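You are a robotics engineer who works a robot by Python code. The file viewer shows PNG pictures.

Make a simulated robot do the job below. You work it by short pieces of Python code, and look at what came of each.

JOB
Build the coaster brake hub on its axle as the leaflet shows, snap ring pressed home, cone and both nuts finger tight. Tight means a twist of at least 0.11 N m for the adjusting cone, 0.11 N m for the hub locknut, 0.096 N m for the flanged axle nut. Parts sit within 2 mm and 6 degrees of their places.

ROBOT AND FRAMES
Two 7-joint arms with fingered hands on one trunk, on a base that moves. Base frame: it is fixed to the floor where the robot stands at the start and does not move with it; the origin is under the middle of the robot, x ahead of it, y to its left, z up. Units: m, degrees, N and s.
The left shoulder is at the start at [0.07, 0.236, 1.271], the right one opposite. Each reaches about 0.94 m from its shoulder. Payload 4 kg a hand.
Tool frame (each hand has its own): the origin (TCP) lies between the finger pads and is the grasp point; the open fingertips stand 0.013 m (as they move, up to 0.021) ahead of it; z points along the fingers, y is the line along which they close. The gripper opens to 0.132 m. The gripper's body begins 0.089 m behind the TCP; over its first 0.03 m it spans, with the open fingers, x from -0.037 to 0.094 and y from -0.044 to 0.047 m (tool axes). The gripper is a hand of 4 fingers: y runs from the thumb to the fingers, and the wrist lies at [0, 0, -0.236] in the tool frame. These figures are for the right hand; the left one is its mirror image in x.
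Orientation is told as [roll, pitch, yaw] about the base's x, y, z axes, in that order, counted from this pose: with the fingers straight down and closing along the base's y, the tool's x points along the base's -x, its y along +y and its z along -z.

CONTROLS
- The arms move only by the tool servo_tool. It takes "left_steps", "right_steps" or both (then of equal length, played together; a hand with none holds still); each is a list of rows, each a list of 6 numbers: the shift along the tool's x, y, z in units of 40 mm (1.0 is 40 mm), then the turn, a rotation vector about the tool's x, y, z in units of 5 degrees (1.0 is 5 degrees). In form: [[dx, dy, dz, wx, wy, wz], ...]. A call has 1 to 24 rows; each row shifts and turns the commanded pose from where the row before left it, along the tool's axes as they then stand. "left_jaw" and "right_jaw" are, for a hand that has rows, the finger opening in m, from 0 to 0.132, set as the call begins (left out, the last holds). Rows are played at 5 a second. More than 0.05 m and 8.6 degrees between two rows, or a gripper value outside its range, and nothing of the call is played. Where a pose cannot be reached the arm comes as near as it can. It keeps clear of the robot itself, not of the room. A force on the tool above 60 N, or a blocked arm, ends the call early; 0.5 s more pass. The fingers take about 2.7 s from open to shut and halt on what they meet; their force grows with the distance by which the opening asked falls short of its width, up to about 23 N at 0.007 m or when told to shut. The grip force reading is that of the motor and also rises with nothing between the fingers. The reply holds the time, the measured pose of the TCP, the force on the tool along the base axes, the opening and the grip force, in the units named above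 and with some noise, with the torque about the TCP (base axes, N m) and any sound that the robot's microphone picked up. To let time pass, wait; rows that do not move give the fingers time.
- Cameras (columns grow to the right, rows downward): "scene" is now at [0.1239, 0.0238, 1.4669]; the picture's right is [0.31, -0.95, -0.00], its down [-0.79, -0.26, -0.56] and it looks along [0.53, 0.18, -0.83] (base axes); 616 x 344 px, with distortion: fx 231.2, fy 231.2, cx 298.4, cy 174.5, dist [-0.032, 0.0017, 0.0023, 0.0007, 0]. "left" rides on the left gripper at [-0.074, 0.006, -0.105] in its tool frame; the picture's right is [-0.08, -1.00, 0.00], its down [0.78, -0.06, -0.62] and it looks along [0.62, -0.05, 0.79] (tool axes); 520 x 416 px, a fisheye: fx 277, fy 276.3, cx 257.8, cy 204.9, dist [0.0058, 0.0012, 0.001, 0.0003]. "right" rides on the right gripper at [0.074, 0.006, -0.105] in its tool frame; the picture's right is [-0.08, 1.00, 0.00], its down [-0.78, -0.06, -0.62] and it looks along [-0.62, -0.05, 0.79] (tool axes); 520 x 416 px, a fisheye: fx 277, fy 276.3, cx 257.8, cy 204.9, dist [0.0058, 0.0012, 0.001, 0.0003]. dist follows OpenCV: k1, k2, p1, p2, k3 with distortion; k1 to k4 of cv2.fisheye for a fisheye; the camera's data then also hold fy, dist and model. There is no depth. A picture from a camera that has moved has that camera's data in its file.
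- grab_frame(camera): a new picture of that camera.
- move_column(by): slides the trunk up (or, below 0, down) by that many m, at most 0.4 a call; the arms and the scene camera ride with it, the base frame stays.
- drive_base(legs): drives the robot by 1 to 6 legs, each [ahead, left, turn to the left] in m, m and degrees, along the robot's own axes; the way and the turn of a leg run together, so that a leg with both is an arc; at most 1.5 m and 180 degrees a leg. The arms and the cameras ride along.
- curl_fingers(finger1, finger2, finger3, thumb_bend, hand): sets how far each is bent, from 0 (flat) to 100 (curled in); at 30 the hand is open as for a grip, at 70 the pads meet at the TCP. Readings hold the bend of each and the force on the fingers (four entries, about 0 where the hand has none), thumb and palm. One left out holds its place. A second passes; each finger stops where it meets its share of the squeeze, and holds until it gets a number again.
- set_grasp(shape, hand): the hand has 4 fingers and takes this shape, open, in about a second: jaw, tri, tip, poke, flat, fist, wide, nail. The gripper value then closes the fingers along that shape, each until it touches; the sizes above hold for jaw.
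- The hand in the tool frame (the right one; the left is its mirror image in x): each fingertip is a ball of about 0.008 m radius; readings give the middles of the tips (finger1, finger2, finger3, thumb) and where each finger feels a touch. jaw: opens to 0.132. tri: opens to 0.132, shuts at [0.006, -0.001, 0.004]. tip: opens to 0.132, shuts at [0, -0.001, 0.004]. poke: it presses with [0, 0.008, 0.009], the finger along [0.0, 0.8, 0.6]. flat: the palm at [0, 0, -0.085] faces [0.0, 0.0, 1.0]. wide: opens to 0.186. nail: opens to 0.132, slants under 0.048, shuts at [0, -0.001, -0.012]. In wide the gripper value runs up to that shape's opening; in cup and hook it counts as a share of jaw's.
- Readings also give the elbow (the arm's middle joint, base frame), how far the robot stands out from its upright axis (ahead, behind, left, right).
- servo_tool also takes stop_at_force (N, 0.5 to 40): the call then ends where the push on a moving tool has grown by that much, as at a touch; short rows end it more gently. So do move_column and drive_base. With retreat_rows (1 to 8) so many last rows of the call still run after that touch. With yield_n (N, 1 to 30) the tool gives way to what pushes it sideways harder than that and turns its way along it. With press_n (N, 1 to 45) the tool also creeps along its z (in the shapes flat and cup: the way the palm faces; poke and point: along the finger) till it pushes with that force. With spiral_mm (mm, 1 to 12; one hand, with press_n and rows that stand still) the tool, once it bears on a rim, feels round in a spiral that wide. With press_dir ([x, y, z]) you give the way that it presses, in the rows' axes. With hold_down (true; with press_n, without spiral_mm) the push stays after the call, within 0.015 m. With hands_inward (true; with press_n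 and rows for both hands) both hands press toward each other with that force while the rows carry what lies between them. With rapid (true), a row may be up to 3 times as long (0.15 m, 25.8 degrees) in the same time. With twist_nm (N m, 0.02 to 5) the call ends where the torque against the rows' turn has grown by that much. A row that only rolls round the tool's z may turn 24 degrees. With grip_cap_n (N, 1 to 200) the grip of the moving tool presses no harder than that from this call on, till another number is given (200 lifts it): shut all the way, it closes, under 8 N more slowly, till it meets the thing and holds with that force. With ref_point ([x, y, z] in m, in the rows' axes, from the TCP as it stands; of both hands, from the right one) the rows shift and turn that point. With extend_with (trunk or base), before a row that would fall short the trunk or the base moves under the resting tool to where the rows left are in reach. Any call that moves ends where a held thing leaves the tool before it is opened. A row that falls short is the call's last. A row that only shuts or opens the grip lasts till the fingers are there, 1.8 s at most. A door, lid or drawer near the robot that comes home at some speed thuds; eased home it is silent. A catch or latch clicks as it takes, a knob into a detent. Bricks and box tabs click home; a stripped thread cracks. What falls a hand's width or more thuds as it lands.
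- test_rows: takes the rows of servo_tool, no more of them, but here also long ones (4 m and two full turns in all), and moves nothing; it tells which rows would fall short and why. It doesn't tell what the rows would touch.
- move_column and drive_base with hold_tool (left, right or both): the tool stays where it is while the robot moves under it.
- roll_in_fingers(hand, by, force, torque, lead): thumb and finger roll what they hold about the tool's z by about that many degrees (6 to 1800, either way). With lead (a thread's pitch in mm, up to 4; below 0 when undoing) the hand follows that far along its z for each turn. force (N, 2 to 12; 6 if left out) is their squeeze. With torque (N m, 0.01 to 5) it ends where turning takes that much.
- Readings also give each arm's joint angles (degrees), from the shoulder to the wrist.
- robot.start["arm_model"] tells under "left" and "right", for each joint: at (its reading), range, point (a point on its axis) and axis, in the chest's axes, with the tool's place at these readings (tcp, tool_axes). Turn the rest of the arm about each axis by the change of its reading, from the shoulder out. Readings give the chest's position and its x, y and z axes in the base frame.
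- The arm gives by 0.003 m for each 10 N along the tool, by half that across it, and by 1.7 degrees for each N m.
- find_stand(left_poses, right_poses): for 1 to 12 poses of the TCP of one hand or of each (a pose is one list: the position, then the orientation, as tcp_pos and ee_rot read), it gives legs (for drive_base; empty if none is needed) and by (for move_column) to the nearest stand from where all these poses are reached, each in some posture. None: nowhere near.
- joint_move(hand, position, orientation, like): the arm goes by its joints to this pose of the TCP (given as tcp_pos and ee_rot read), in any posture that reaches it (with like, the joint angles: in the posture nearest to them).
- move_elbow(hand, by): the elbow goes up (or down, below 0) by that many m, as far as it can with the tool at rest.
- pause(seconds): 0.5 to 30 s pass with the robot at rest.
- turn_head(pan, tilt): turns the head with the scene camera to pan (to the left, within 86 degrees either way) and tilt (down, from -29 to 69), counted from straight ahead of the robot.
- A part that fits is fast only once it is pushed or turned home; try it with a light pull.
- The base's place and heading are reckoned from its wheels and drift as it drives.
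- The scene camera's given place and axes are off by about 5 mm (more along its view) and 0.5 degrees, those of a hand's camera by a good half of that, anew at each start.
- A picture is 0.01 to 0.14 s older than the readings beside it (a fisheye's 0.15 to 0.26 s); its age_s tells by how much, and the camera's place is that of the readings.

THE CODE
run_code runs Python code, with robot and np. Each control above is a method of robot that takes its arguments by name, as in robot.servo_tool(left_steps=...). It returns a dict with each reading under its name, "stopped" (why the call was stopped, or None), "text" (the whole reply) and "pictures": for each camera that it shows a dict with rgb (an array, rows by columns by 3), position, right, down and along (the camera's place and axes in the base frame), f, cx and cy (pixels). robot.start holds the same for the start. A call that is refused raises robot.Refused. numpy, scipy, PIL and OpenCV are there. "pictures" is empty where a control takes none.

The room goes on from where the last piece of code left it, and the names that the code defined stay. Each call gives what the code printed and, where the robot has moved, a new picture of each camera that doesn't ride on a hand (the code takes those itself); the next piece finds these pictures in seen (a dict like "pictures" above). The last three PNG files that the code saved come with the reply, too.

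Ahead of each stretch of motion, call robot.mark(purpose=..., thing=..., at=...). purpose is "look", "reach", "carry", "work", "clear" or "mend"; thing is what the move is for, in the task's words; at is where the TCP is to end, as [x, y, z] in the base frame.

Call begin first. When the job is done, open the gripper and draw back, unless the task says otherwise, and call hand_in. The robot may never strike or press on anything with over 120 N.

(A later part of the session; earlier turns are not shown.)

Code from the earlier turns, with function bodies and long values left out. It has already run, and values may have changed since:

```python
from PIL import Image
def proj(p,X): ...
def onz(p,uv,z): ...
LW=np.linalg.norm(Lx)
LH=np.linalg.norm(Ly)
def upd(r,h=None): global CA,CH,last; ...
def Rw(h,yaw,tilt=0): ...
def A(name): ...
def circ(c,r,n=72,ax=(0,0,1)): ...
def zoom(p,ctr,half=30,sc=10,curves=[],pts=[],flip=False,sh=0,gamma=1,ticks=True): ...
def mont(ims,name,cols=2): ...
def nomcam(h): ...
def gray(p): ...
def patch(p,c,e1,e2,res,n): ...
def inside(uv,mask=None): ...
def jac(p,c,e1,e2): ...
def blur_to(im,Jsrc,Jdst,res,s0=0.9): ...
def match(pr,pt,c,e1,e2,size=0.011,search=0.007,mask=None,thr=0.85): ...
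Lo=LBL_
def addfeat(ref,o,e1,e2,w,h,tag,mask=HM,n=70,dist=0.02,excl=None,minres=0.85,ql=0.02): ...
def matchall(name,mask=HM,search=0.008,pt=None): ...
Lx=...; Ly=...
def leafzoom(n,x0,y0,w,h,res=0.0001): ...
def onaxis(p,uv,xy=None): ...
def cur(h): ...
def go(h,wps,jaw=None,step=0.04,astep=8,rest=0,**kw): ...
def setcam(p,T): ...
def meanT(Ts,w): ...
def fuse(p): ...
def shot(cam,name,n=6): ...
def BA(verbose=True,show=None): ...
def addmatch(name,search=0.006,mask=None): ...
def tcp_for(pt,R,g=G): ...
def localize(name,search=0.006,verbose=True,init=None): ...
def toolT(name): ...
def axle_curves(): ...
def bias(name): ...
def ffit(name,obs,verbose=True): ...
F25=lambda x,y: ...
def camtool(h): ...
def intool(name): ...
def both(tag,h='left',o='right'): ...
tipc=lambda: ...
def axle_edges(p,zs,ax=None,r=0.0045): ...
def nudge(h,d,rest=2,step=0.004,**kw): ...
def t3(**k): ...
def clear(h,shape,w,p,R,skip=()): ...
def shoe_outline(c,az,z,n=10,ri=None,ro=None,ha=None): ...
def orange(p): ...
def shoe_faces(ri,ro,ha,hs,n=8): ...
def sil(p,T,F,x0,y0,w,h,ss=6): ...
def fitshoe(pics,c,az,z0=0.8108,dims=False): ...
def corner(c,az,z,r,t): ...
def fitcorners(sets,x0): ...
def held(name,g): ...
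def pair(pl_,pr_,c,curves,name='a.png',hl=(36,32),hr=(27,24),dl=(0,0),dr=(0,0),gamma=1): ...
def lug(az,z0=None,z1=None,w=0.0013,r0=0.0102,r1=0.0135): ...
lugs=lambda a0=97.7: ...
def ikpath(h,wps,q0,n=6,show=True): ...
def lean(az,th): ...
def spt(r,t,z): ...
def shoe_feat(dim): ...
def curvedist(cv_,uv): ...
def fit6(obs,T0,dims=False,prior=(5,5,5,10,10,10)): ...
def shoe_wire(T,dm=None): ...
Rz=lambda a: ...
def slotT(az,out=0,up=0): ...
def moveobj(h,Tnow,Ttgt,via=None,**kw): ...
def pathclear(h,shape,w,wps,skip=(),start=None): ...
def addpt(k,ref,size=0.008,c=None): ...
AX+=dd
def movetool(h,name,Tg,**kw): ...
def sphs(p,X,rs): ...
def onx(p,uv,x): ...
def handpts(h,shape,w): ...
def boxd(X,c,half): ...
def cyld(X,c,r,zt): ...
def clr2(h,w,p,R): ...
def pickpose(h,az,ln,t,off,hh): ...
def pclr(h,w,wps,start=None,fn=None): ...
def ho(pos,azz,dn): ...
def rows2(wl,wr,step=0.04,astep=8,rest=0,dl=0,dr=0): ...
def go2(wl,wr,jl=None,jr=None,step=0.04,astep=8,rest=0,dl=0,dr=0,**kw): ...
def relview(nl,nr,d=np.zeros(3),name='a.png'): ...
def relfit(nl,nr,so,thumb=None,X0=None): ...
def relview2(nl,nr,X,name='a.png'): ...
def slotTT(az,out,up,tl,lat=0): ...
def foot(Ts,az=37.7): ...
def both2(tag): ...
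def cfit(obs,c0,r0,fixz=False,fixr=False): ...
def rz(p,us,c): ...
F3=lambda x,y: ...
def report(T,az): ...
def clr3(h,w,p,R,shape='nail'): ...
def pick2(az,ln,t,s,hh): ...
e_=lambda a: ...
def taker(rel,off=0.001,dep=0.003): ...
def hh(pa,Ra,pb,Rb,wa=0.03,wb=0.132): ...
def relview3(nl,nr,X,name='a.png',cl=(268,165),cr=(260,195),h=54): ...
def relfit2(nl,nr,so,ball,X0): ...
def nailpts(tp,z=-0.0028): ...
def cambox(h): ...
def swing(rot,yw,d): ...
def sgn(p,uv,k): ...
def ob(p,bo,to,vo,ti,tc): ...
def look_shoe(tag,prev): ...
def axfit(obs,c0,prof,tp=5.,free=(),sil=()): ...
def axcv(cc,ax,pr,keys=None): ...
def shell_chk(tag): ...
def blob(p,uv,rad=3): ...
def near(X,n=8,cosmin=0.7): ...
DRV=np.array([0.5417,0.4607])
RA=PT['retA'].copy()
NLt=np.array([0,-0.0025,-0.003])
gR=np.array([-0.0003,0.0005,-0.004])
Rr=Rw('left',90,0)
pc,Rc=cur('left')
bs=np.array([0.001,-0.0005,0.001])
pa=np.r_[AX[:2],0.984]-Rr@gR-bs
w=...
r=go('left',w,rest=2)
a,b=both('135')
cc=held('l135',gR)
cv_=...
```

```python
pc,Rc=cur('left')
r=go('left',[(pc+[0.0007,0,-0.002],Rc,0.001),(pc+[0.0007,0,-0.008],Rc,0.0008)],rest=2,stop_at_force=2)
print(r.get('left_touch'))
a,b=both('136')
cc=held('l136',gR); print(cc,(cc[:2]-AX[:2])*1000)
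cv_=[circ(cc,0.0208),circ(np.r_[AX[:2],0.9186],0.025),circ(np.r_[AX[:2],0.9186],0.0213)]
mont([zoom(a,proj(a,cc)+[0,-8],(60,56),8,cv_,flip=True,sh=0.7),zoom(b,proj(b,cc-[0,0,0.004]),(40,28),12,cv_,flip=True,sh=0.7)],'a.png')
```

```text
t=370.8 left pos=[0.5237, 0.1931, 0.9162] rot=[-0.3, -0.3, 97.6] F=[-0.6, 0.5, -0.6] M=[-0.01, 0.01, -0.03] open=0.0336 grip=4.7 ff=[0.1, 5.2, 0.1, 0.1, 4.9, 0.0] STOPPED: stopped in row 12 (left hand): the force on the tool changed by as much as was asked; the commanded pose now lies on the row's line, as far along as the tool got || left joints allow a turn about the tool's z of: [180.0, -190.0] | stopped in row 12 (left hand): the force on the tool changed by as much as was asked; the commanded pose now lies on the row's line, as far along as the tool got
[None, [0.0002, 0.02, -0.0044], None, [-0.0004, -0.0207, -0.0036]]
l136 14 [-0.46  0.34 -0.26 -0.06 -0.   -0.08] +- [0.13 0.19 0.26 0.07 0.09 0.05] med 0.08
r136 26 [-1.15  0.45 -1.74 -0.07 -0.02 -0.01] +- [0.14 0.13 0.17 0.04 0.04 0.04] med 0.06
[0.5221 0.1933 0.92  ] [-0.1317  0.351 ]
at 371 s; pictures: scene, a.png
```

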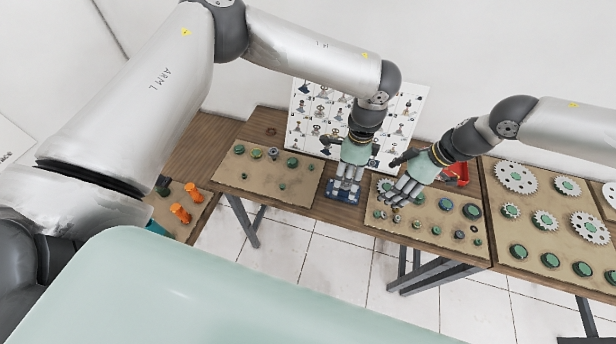

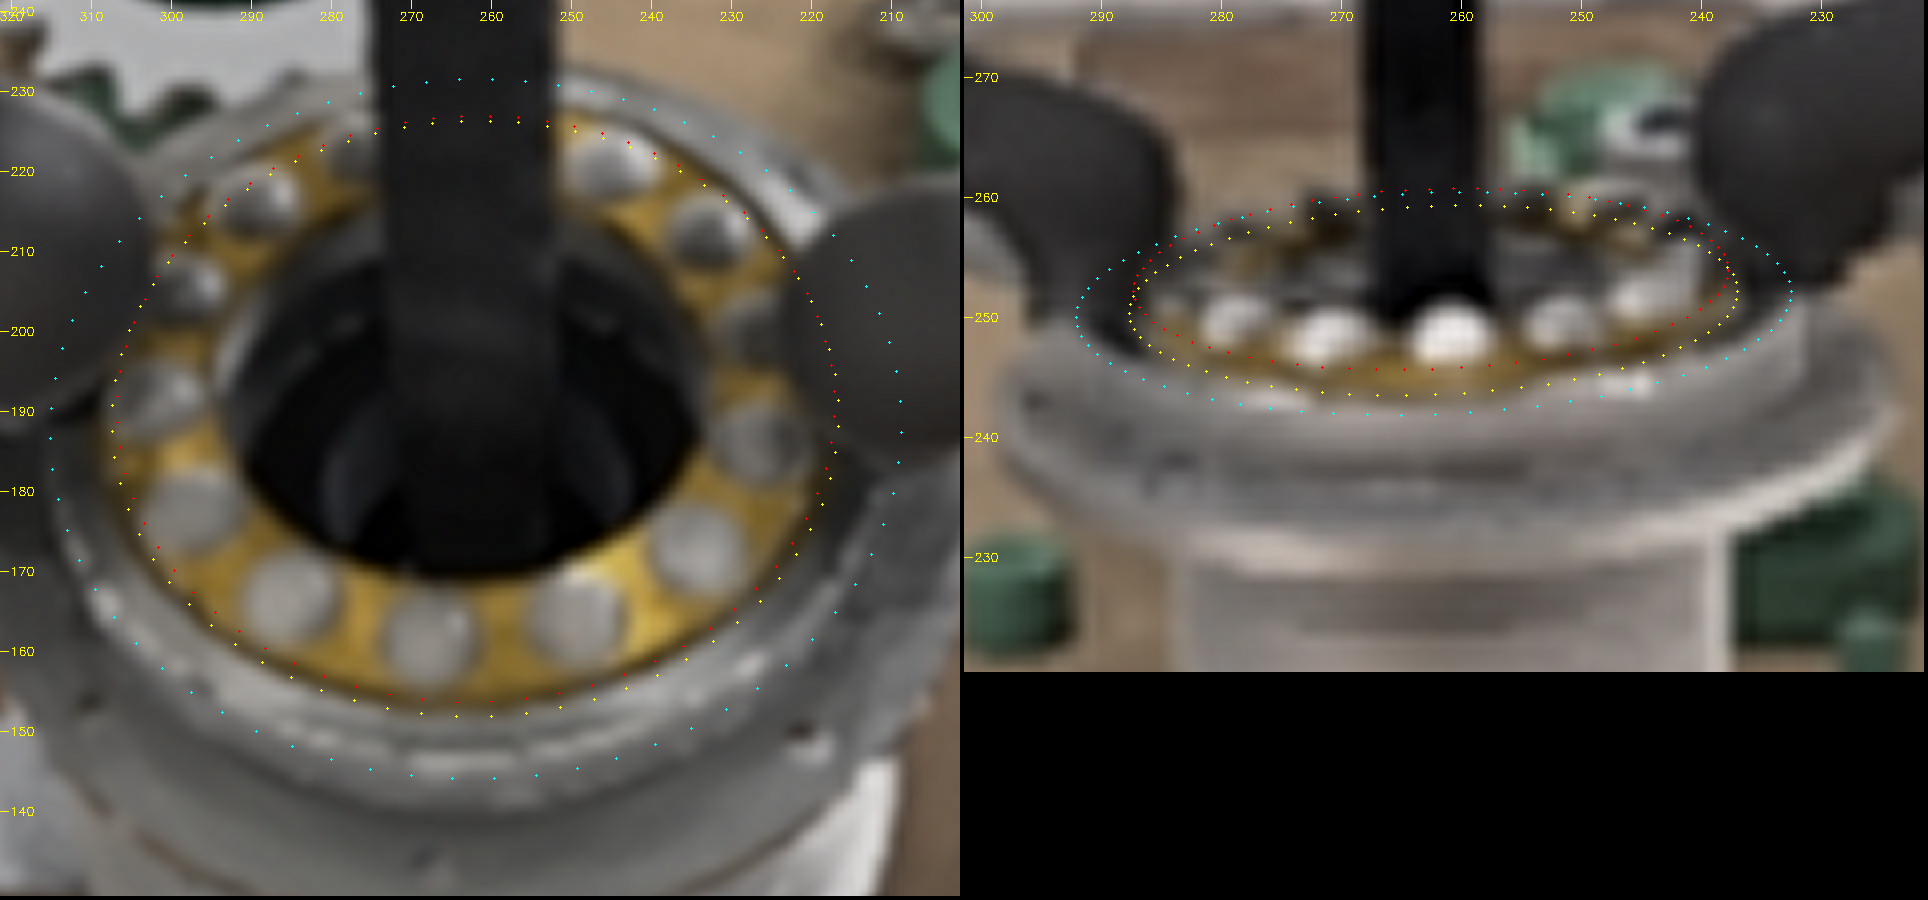

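```python
pc,Rc=cur('left')
robot.mark(purpose='clear',thing='second large ball retainer',at=[float(v) for v in pc+[0,0,0.012]])
r=go('left',[],jaw=0.044,rest=2)
r=go('left',[(pc+[0,0,0.012],Rc,0.006)],rest=1)
a,b=both('137')
cc=np.r_[AX[:2],0.917]
cv_=[circ(cc,0.0208),circ(np.r_[AX[:2],0.9186],0.025),circ(np.r_[AX[:2],0.9186],0.0213)]
mont([zoom(a,proj(a,cc)+[0,-4],(60,56),8,cv_,flip=True,sh=0.7),zoom(b,proj(b,cc-[0,0,0.004]),(40,28),12,[],flip=True,sh=0.7)],'a.png')
ims=[]
for n,hf in (('l48',75),('l47',62),('l79',50)):
    p=A(n); ims.append(zoom(p,proj(p,np.r_[DRV,0.845]),(hf,hf),int(320/hf),[],flip=True,sh=0.7))
mont(ims,'b.png',3)
```

```text
t=372.7 left pos=[0.5237, 0.193, 0.9161] rot=[-0.3, -0.3, 97.6] F=[-0.9, 0.4, 0.3] M=[-0.03, 0.0, 0.03] open=0.0428 grip=0.0 ff=[0.0, 0.0, 0.0, 0.0, 0.0, 0.0] || left joints allow a turn about the tool's z of: [180.0, -190.0]
   read-cmd [ 0.  -0.1 -0.1  0.   0.   0. ]
t=373.5 left pos=[0.5224, 0.1922, 0.9286] rot=[-0.3, -0.1, 97.5] F=[-0.3, 0.6, 0.0] M=[0.0, -0.03, -0.03] open=0.0428 grip=0.1 ff=[0.0, 0.0, 0.0, 0.0, 0.1, 0.0] || left joints allow a turn about the tool's z of: [180.0, -190.0]
   read-cmd [-1.3 -0.9  0.4 -0.2 -0.  -0.1]
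l137 16 [-0.59  0.31 -1.46 -0.05 -0.04 -0.08] +- [0.14 0.18 0.24 0.07 0.08 0.05] med 0.10
r137 26 [-1.25  0.58 -1.68 -0.08  0.    0.01] +- [0.14 0.13 0.16 0.04 0.04 0.04] med 0.05
at 374 s; pictures: scene, a.png, b.png
```

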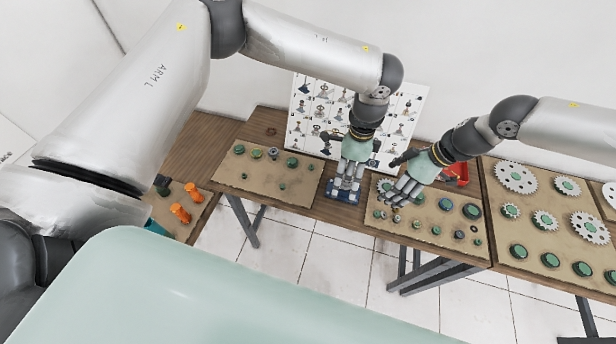

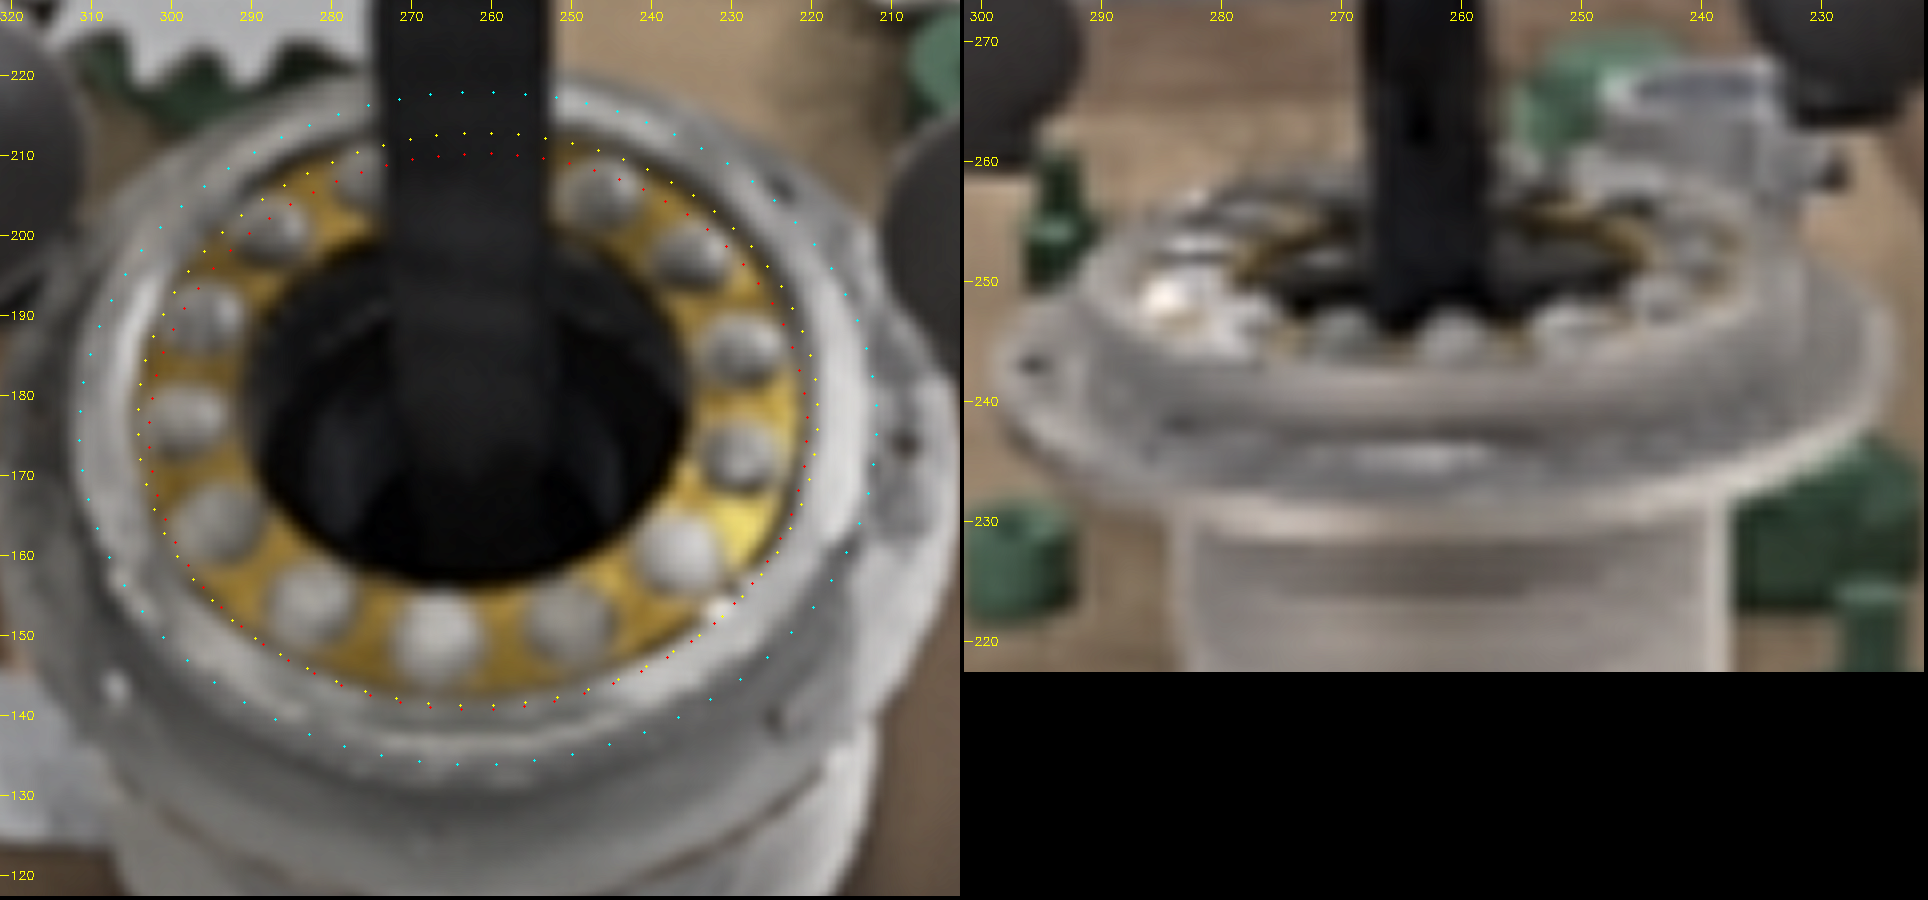

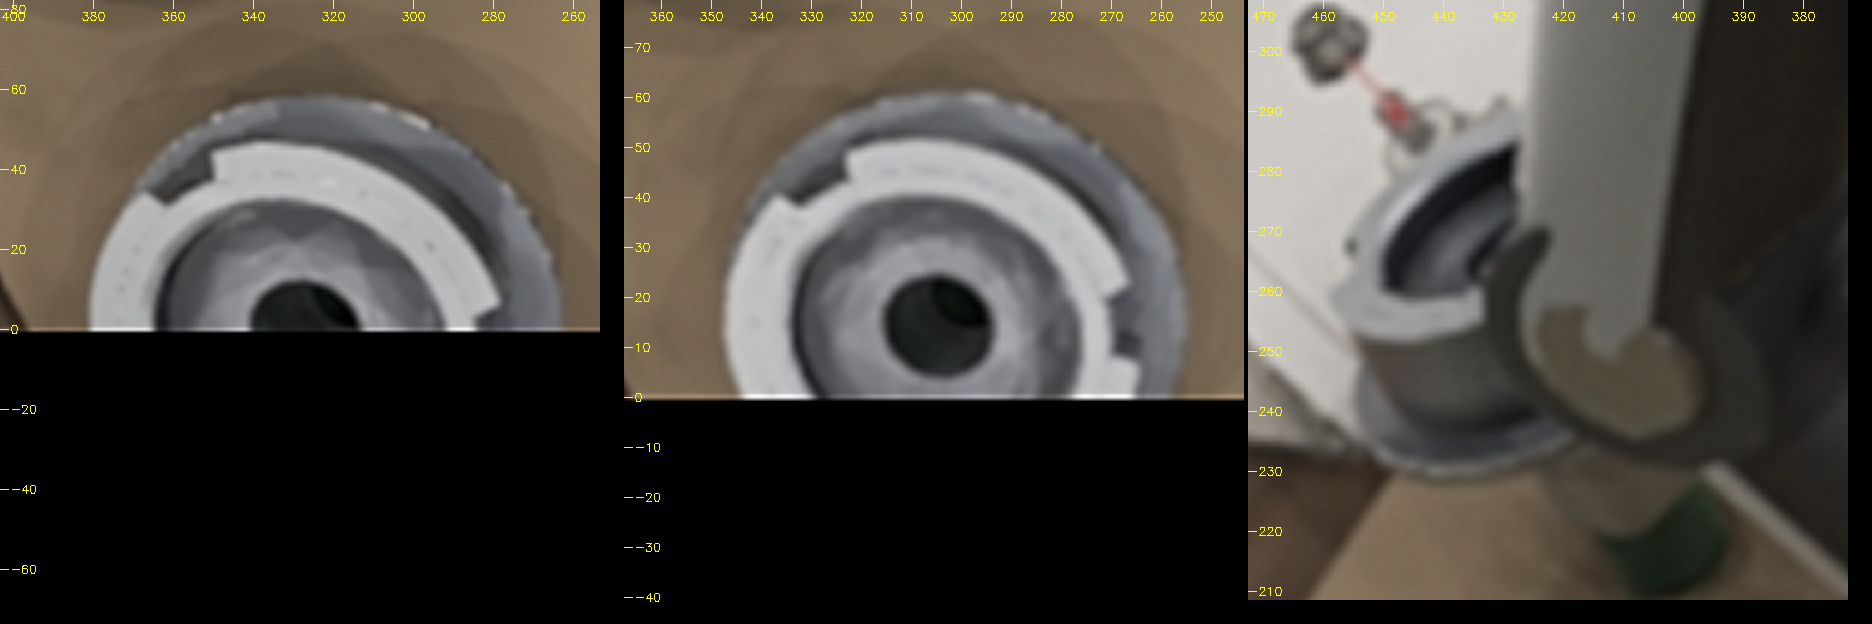

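```python
pf={'t':(0.0165,0),'i':(0.0122,0),'f':(0.021,-0.0125),'h':(0.005,-0.008),'st':(0.008,-0.036)}
p1,p2,p3,p4=A('l47'),A('l48'),A('r120'),A('l79')
cD,aD,pD=axfit([(p1,'t',[(347,15),(344,28),(310,51.5),(295,50),(275,36),(268,25)]),(p1,'i',[(333.5,15),(328,30),(310,40.5),(290,35),(276,12)]),(p1,'f',[(305,61),(280,54),(262,36),(255,15),(330,53)]),(p1,'h',[(315.3,14),(305,24.5),(293.5,14),(304,4)]),
 (p2,'t',[(380.5,3),(376,20),(335,46.7),(310,40),(285,17)]),(p2,'i',[(364.5,2),(355,23),(335,33),(310,27),(292,3)]),(p2,'f',[(322,58.3),(295,50),(272,27),(263.5,2)]),
 (p3,'t',[(249,266),(230.5,267.5),(240,264),(240,270)]),(p3,'f',[(251.5,261),(228.5,260.5)]),(p3,'st',[(239.5,247.5)]),(p4,'t',[(459,260),(444,252)]),(p4,'f',[(455,240),(438,228)]),(p4,'st',[(411,219.5)])],np.r_[DRV,0.856],pf,tp=1.,free=[('t',0),('i',0),('f',0),('f',1),('h',0),('h',1),('st',1)])
print(cD,pD)
ims=[zoom(p,proj(p,np.r_[DRV,0.845]),(hf,hf),int(320/hf),axcv(cD,aD,pD),flip=True,sh=0.7) for p,hf in ((p1,62),(p3,20),(p4,50))]
mont(ims,'a.png',3)
print(LW,LH,near(Lo+Lx*0.2+Ly*0.15,20,0.5))
```

```text
axfit [-1.78  1.55  0.69  0.73 -2.88  0.14 -0.24 -0.14 -0.11 -0.29  3.    1.01] rms 1.05 sd [0.15 0.11 0.34 0.64 0.95 0.14 0.13 0.13 0.45 0.15 1.   0.58]
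[0.5399 0.4622 0.8567] {'t': [0.01664, 0.0], 'i': [0.01196, 0.0], 'f': [0.02086, -0.01261], 'h': [0.00471, -0.005], 'st': [0.008, -0.03499]}
0.4177327327291924 0.30296278456083897 [(0.209, 'leafL'), (0.212, 'leafR'), (0.217, 'leafRT'), (0.242, 'l103'), (0.242, 'l104'), (0.242, 'l105'), (0.242, 'l106'), (0.242, 'l107'), (0.242, 'l108'), (0.242, 'l109'), (0.242, 'l110'), (0.242, 'l111'), (0.242, 'l112'), (0.242, 'l113'), (0.242, 'l114'), (0.242, 'l115'), (0.242, 'l116'), (0.242, 'l117'), (0.242, 'l118'), (0.242, 'l119')]
at 374 s; pictures: a.png
```

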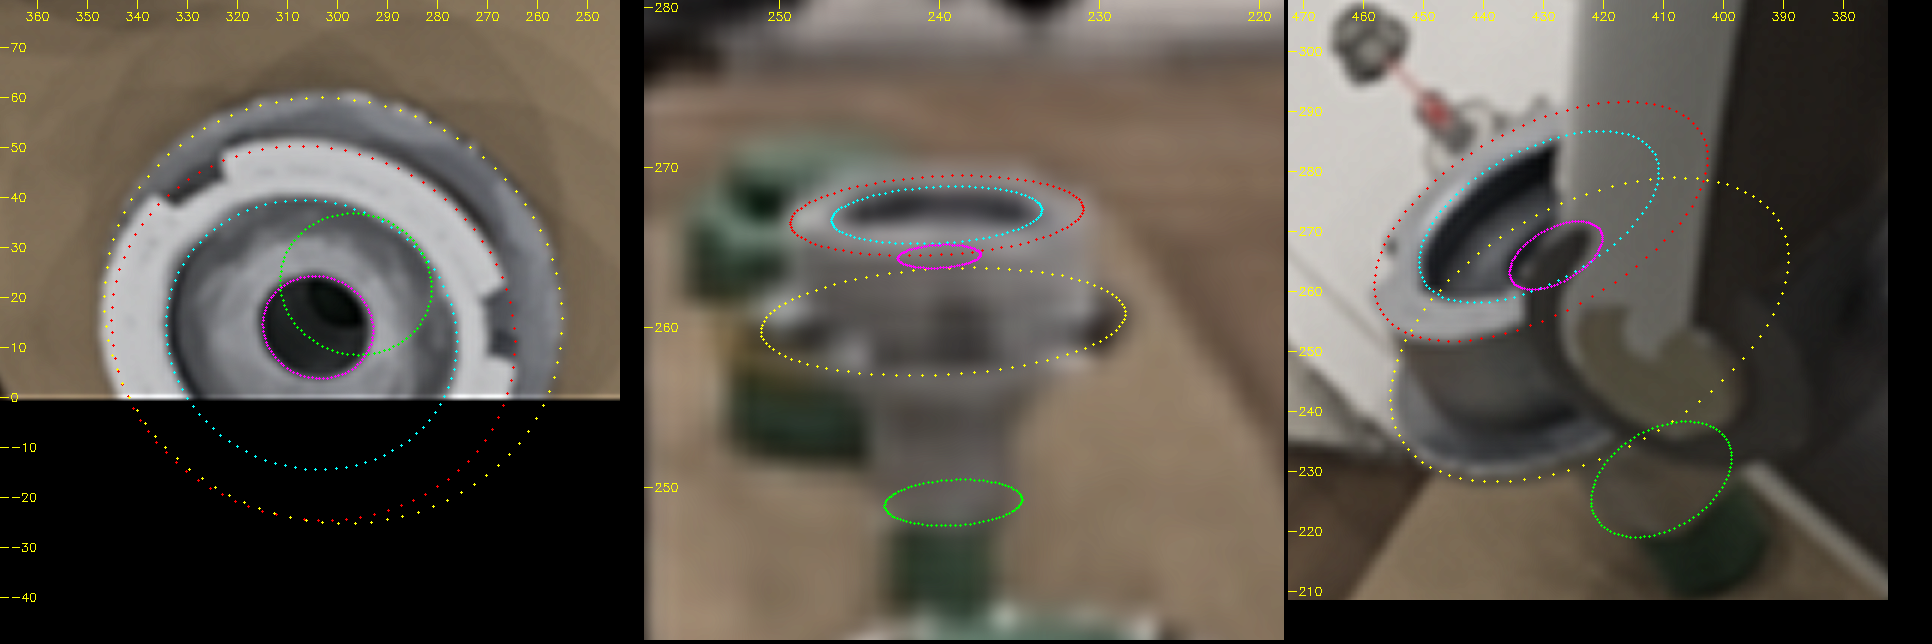

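```python
Image.fromarray(leafzoom('leafL',0,0.0,0.22,0.303,0.00017)).save('a.png')
Image.fromarray(leafzoom('leafR',0.198,0.0,0.22,0.303,0.00017)).save('b.png')
```

```text
at 374 s; pictures: a.png, b.png
```

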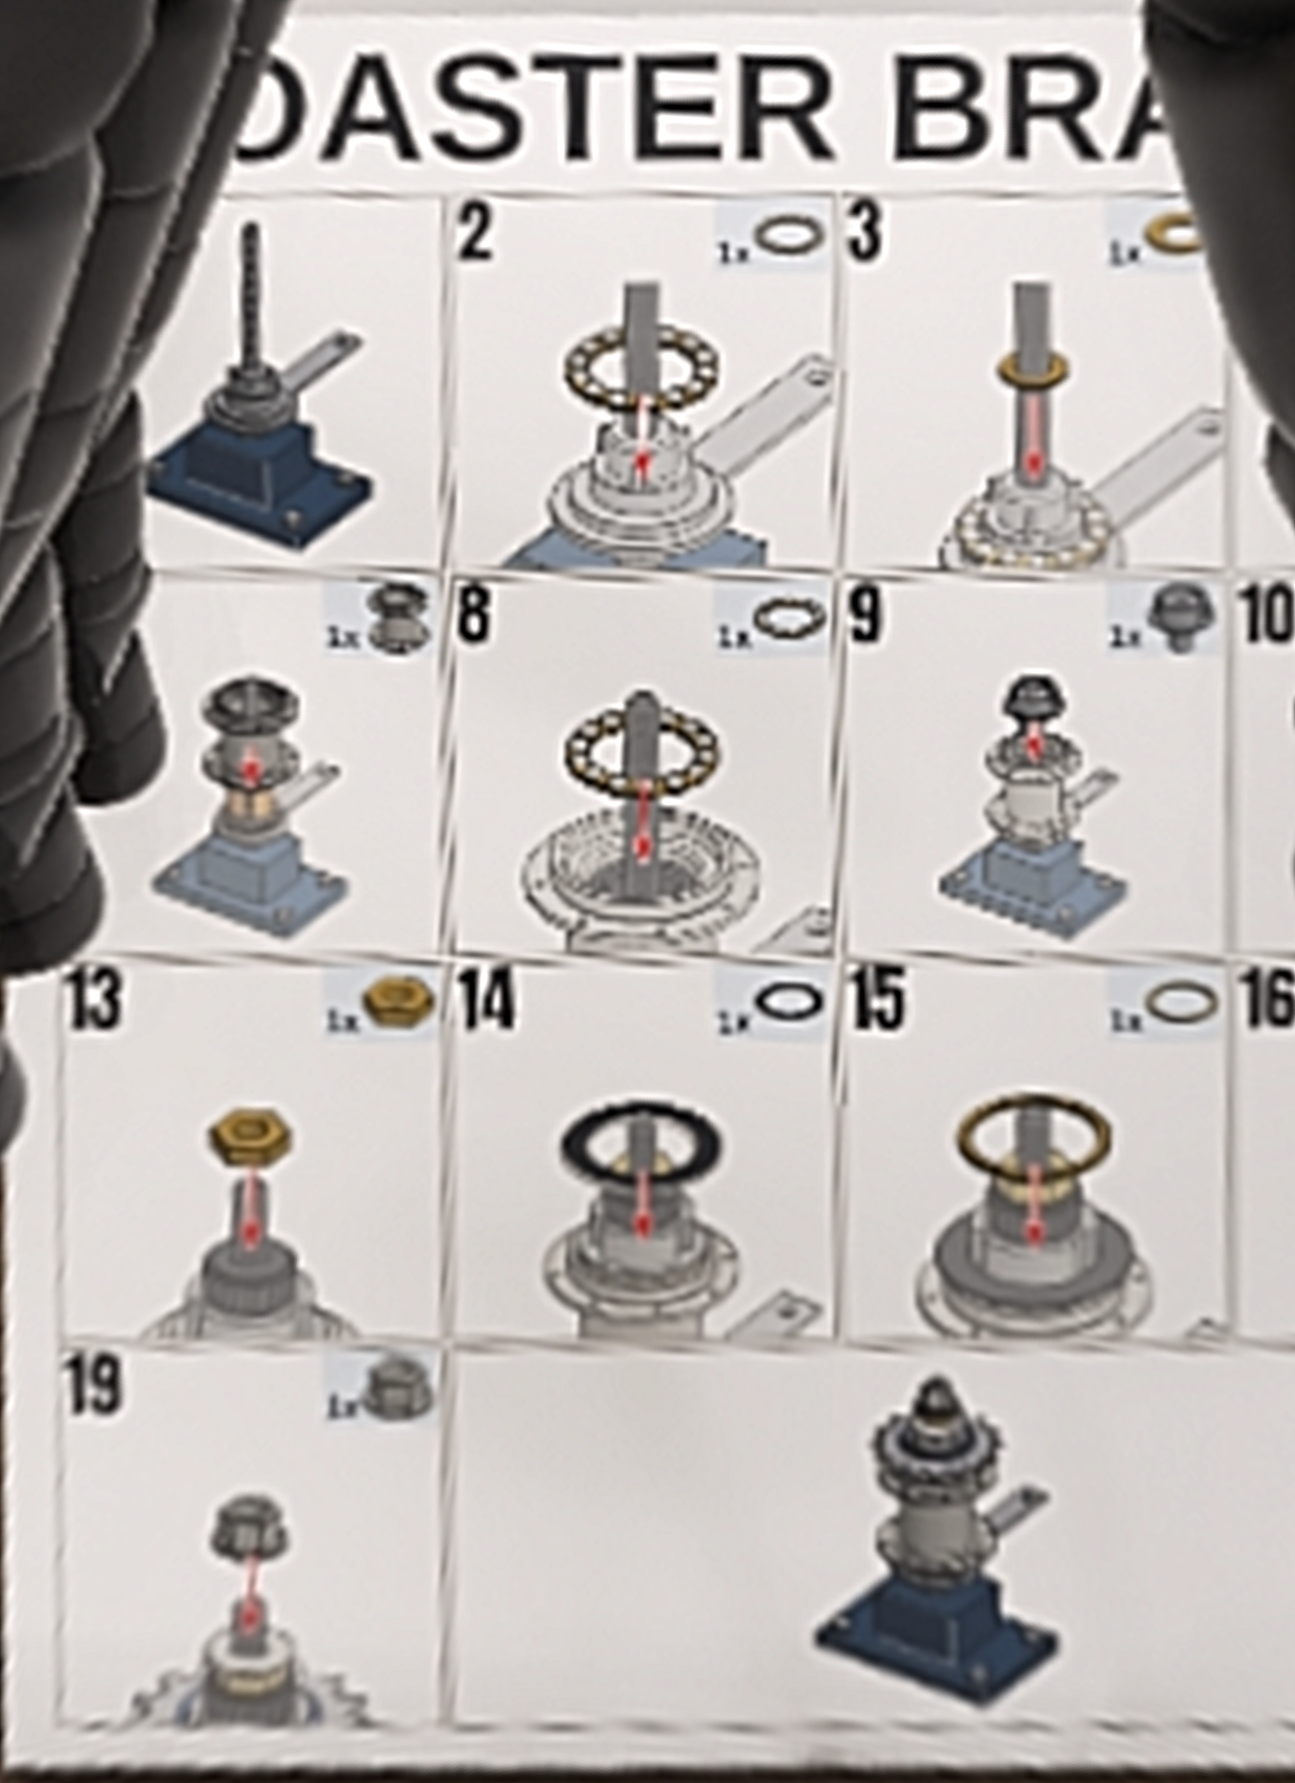

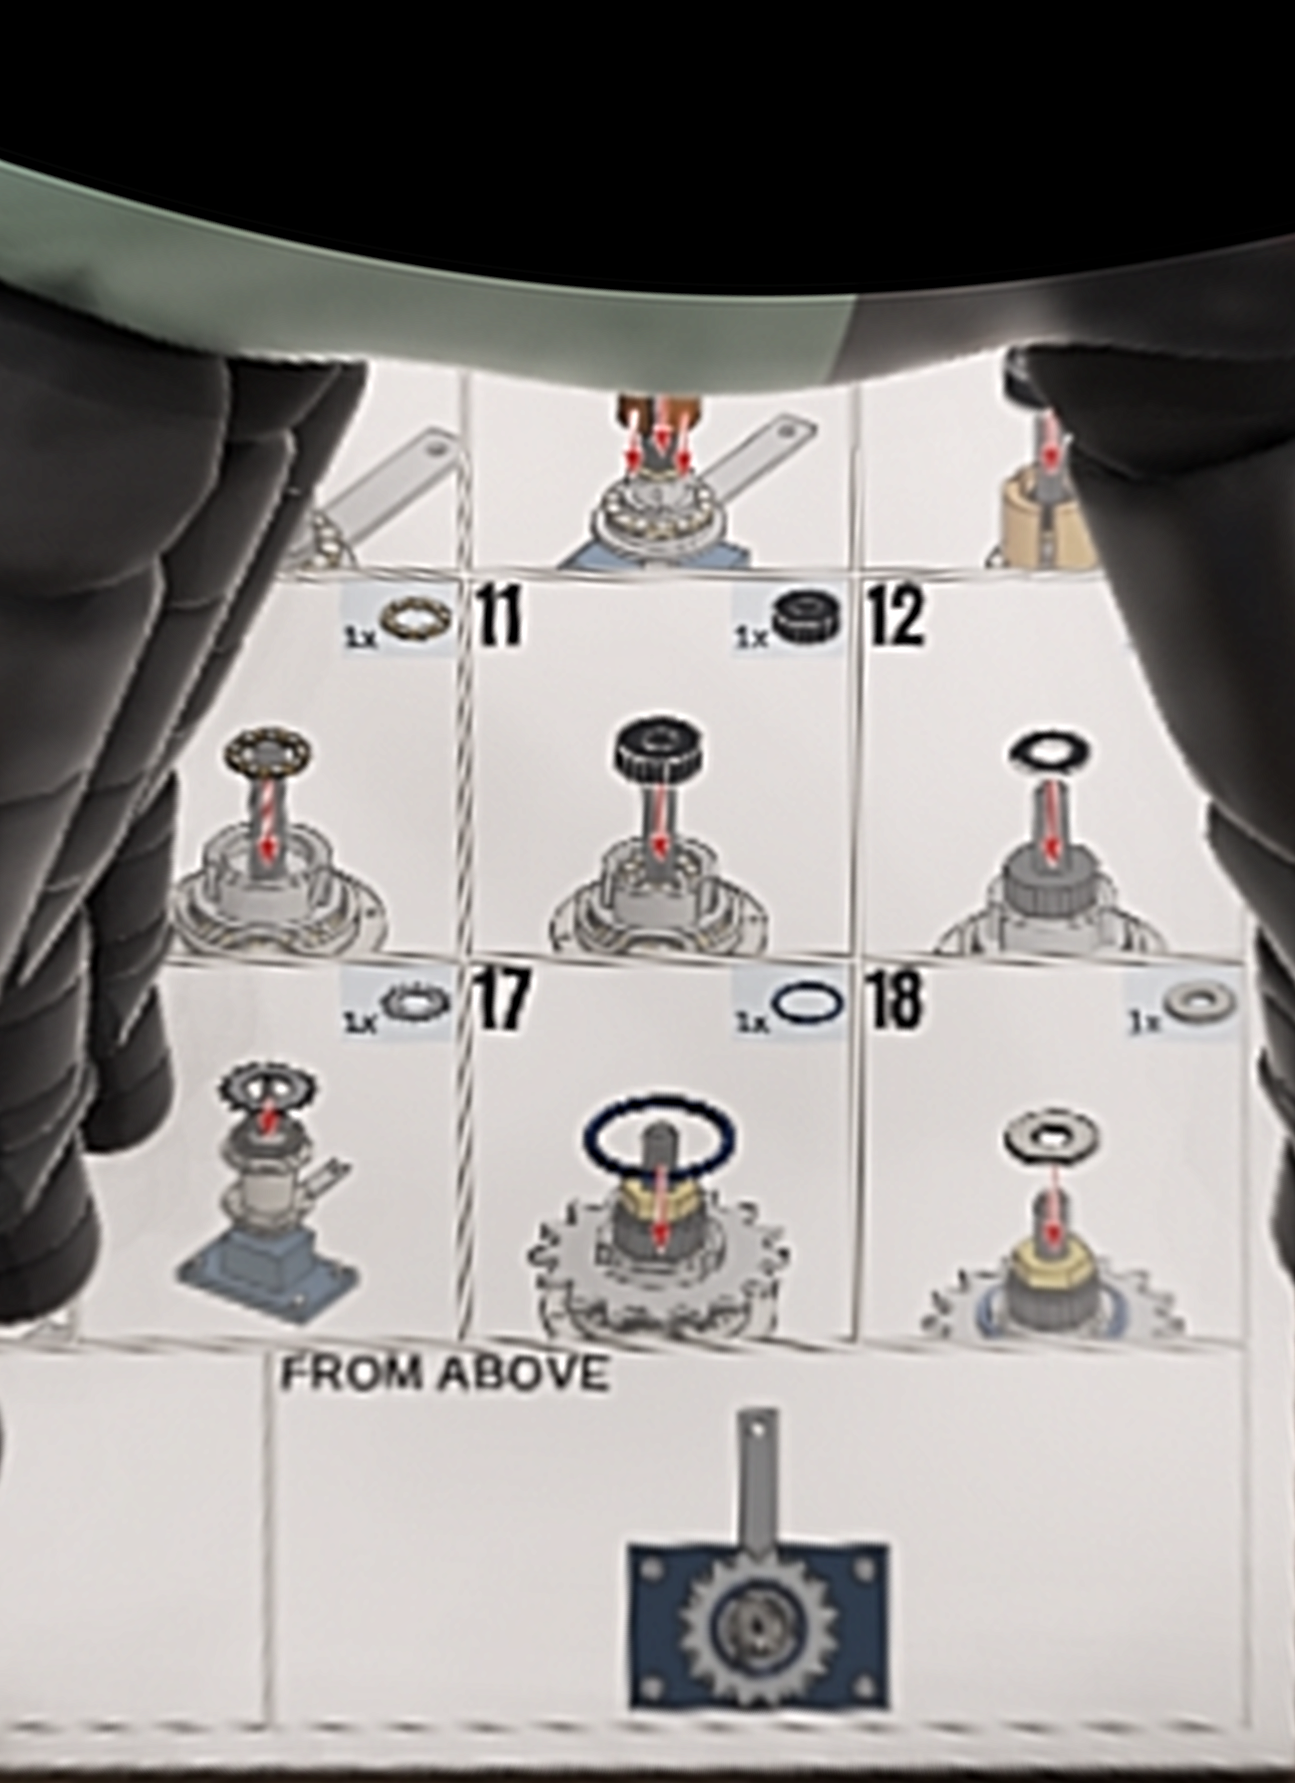

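```python
def panel(k):
    i,j=(k-1)%6,(k-1)//6; return 0.0095+i*0.0665,0.303-0.0325-(j+1)*0.0655
def bestviews(k,n=3):
    x0,y0=panel(k); X=Lo+Lx*(x0+0.033)+Ly*(y0+0.025); out=[]
    return X
print(Lo,Lx,Ly)
def lz(n,px,py,w,res,off):
    return leafzoom(n,off+px*0.00017-w/2,py*0.00017-w/2,w,w,res)
ims=[lz('leafR',268,890,0.04,0.00007,0.198),lz('leafR',660,890,0.04,0.00007,0.198),lz('leafL',645,1240,0.04,0.00007,0),lz('leafR',660,1250,0.05,0.0000875,0.198),lz('leafR',758,1625,0.04,0.00007,0.198),lz('leafL',1035,1250,0.04,0.00007,0)]
mont(ims,'a.png',3)
for u in [(330,43.5),(268,14)]:
    X=onz(A('l47'),u,cD[2])-cD; print(np.degrees(np.arctan2(X[1],X[0])),np.hypot(*X[:2]))
```

```text
[0.606  0.458  0.8044] [ 0.1326 -0.9912  0.    ] [0.4918 0.0658 0.8682]
-79.67221580853686 0.016641578768807022
157.18010407609796 0.015308167964973361
at 374 s; pictures: a.png
```

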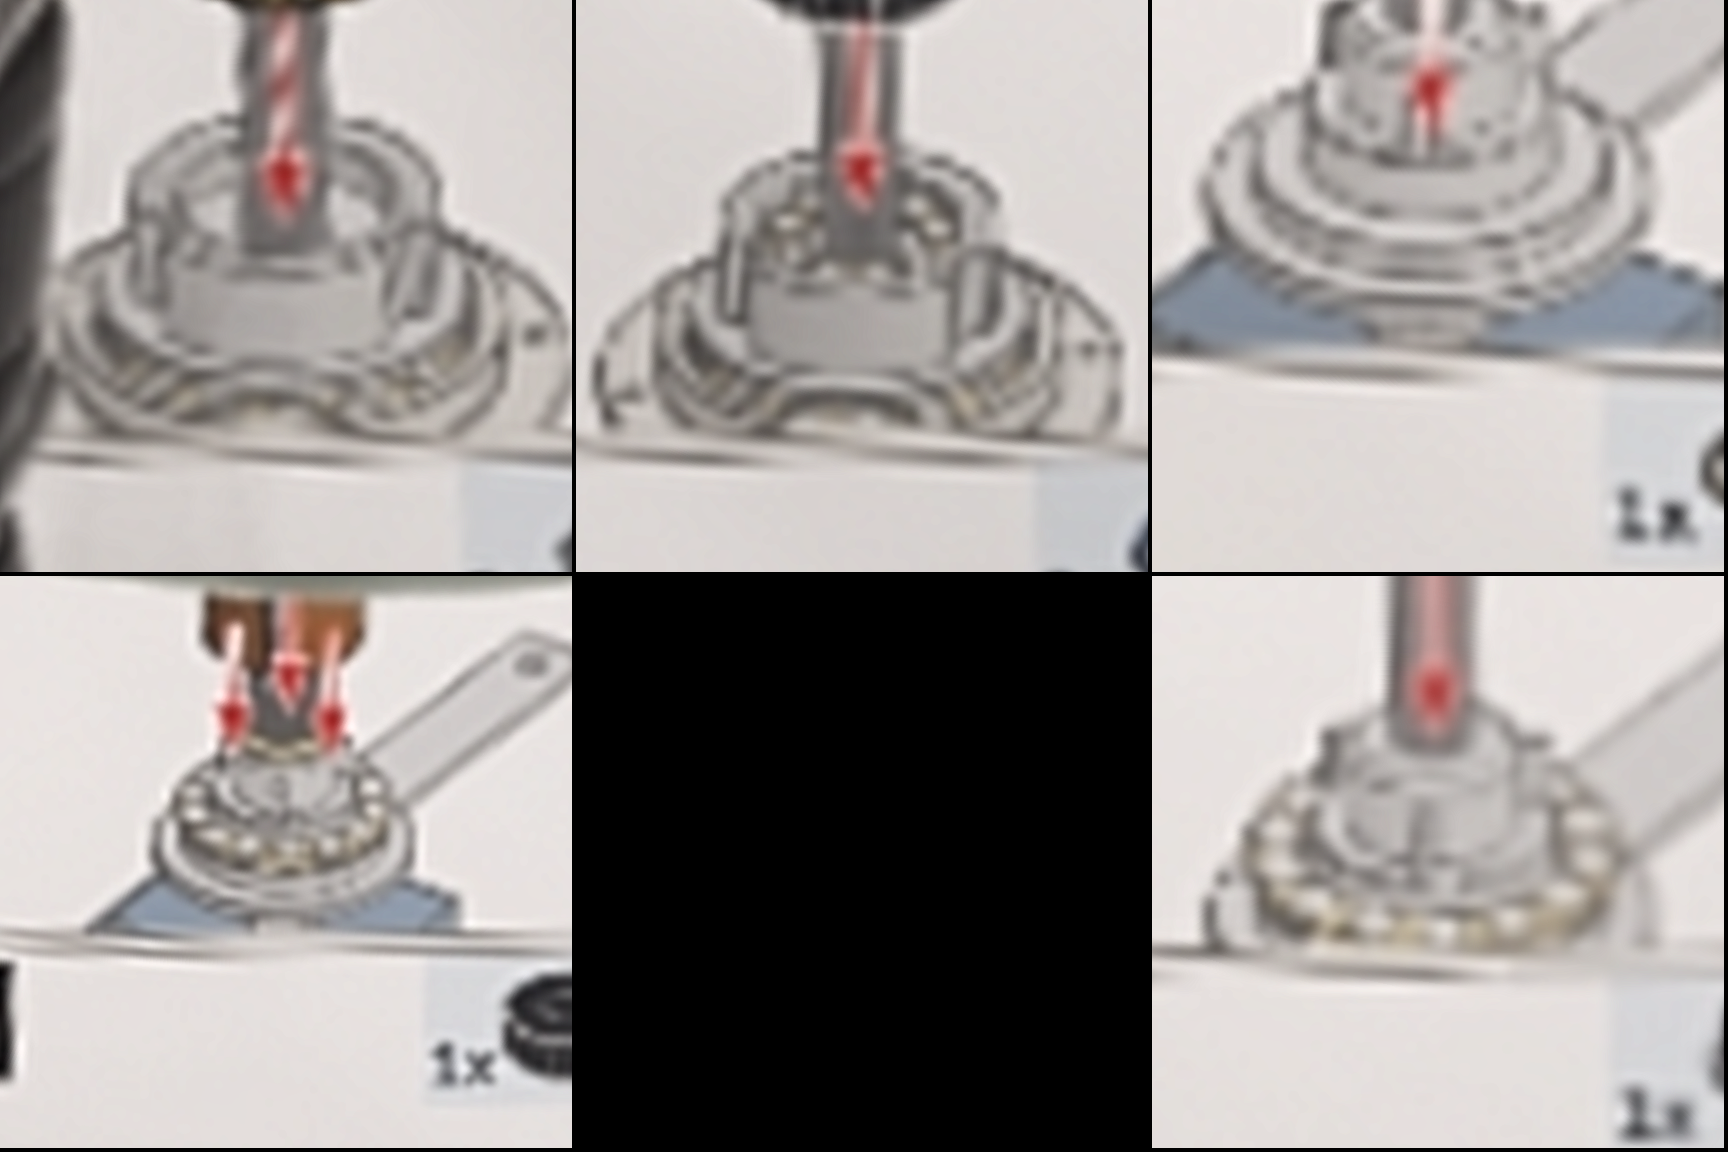

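```python
cD0=np.array([0.5405,0.4615,0.8565]); Rd=Rw('left',90,0); GP=np.array([0,-0.001,0.004])
pg=cD0-[0,0,0.0045]-Rd@GP
print(clear('left','tip',0.055,pg,Rd,skip=('driver','retA')))
robot.mark(purpose='reach',thing='driver',at=[float(v) for v in pg])
r=upd(robot.set_grasp(shape='tip',hand='left'),'left')
pc,Rc=cur('left')
w=[(pc+[-0.003,0.03,0.008],Rd,0.02),(np.array([0.53,0.34,0.925]),Rd,0.04),(pg+[0,-0.025,0.04],Rd,0.04),(pg+[0,0,0.026],Rd,0.015)]
r=go('left',w,jaw=0.052,rest=2)
a,b=both('138'); print(bias('l138')*1000)
mont([zoom(a,proj(a,cD0)+[0,0],(60,56),14,axcv(cD0,[0,0,1],pD,('t','f')),flip=True,sh=0.7)],'a.png',1)
```

```text
(0.041, 'pegMid')
t=374.4 left pos=[0.5223, 0.1924, 0.9284] rot=[-0.3, -0.3, 97.6] F=[-0.1, -0.3, -0.7] M=[0.0, -0.02, -0.02] open=0.1291 grip=0.0 ff=[0.1, 0.1, 0.0, 0.1, 0.0, 0.0] 
t=377.5 left pos=[0.5385, 0.4611, 0.8811] rot=[-0.1, 0.2, 97.6] F=[-0.1, 1.1, 0.1] M=[0.0, 0.0, 0.03] open=0.0517 grip=0.1 ff=[0.1, 0.1, 0.1, 0.0, 0.0, 0.0] || left joints allow a turn about the tool's z of: [140.0, -220.0]
   read-cmd [-1.  -0.3 -0.9 -0.2 -0.1 -0.1]
l138 5 [-0.76  0.18  0.08 -0.09  0.06 -0.07] +- [0.54 0.42 0.51 0.12 0.11 0.12] med 0.16
r138 25 [-1.04  0.96 -1.58 -0.12  0.03  0.02] +- [0.14 0.13 0.18 0.04 0.04 0.04] med 0.03
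[-1.1896  0.0825 -0.1639]
at 378 s; pictures: scene, a.png
```

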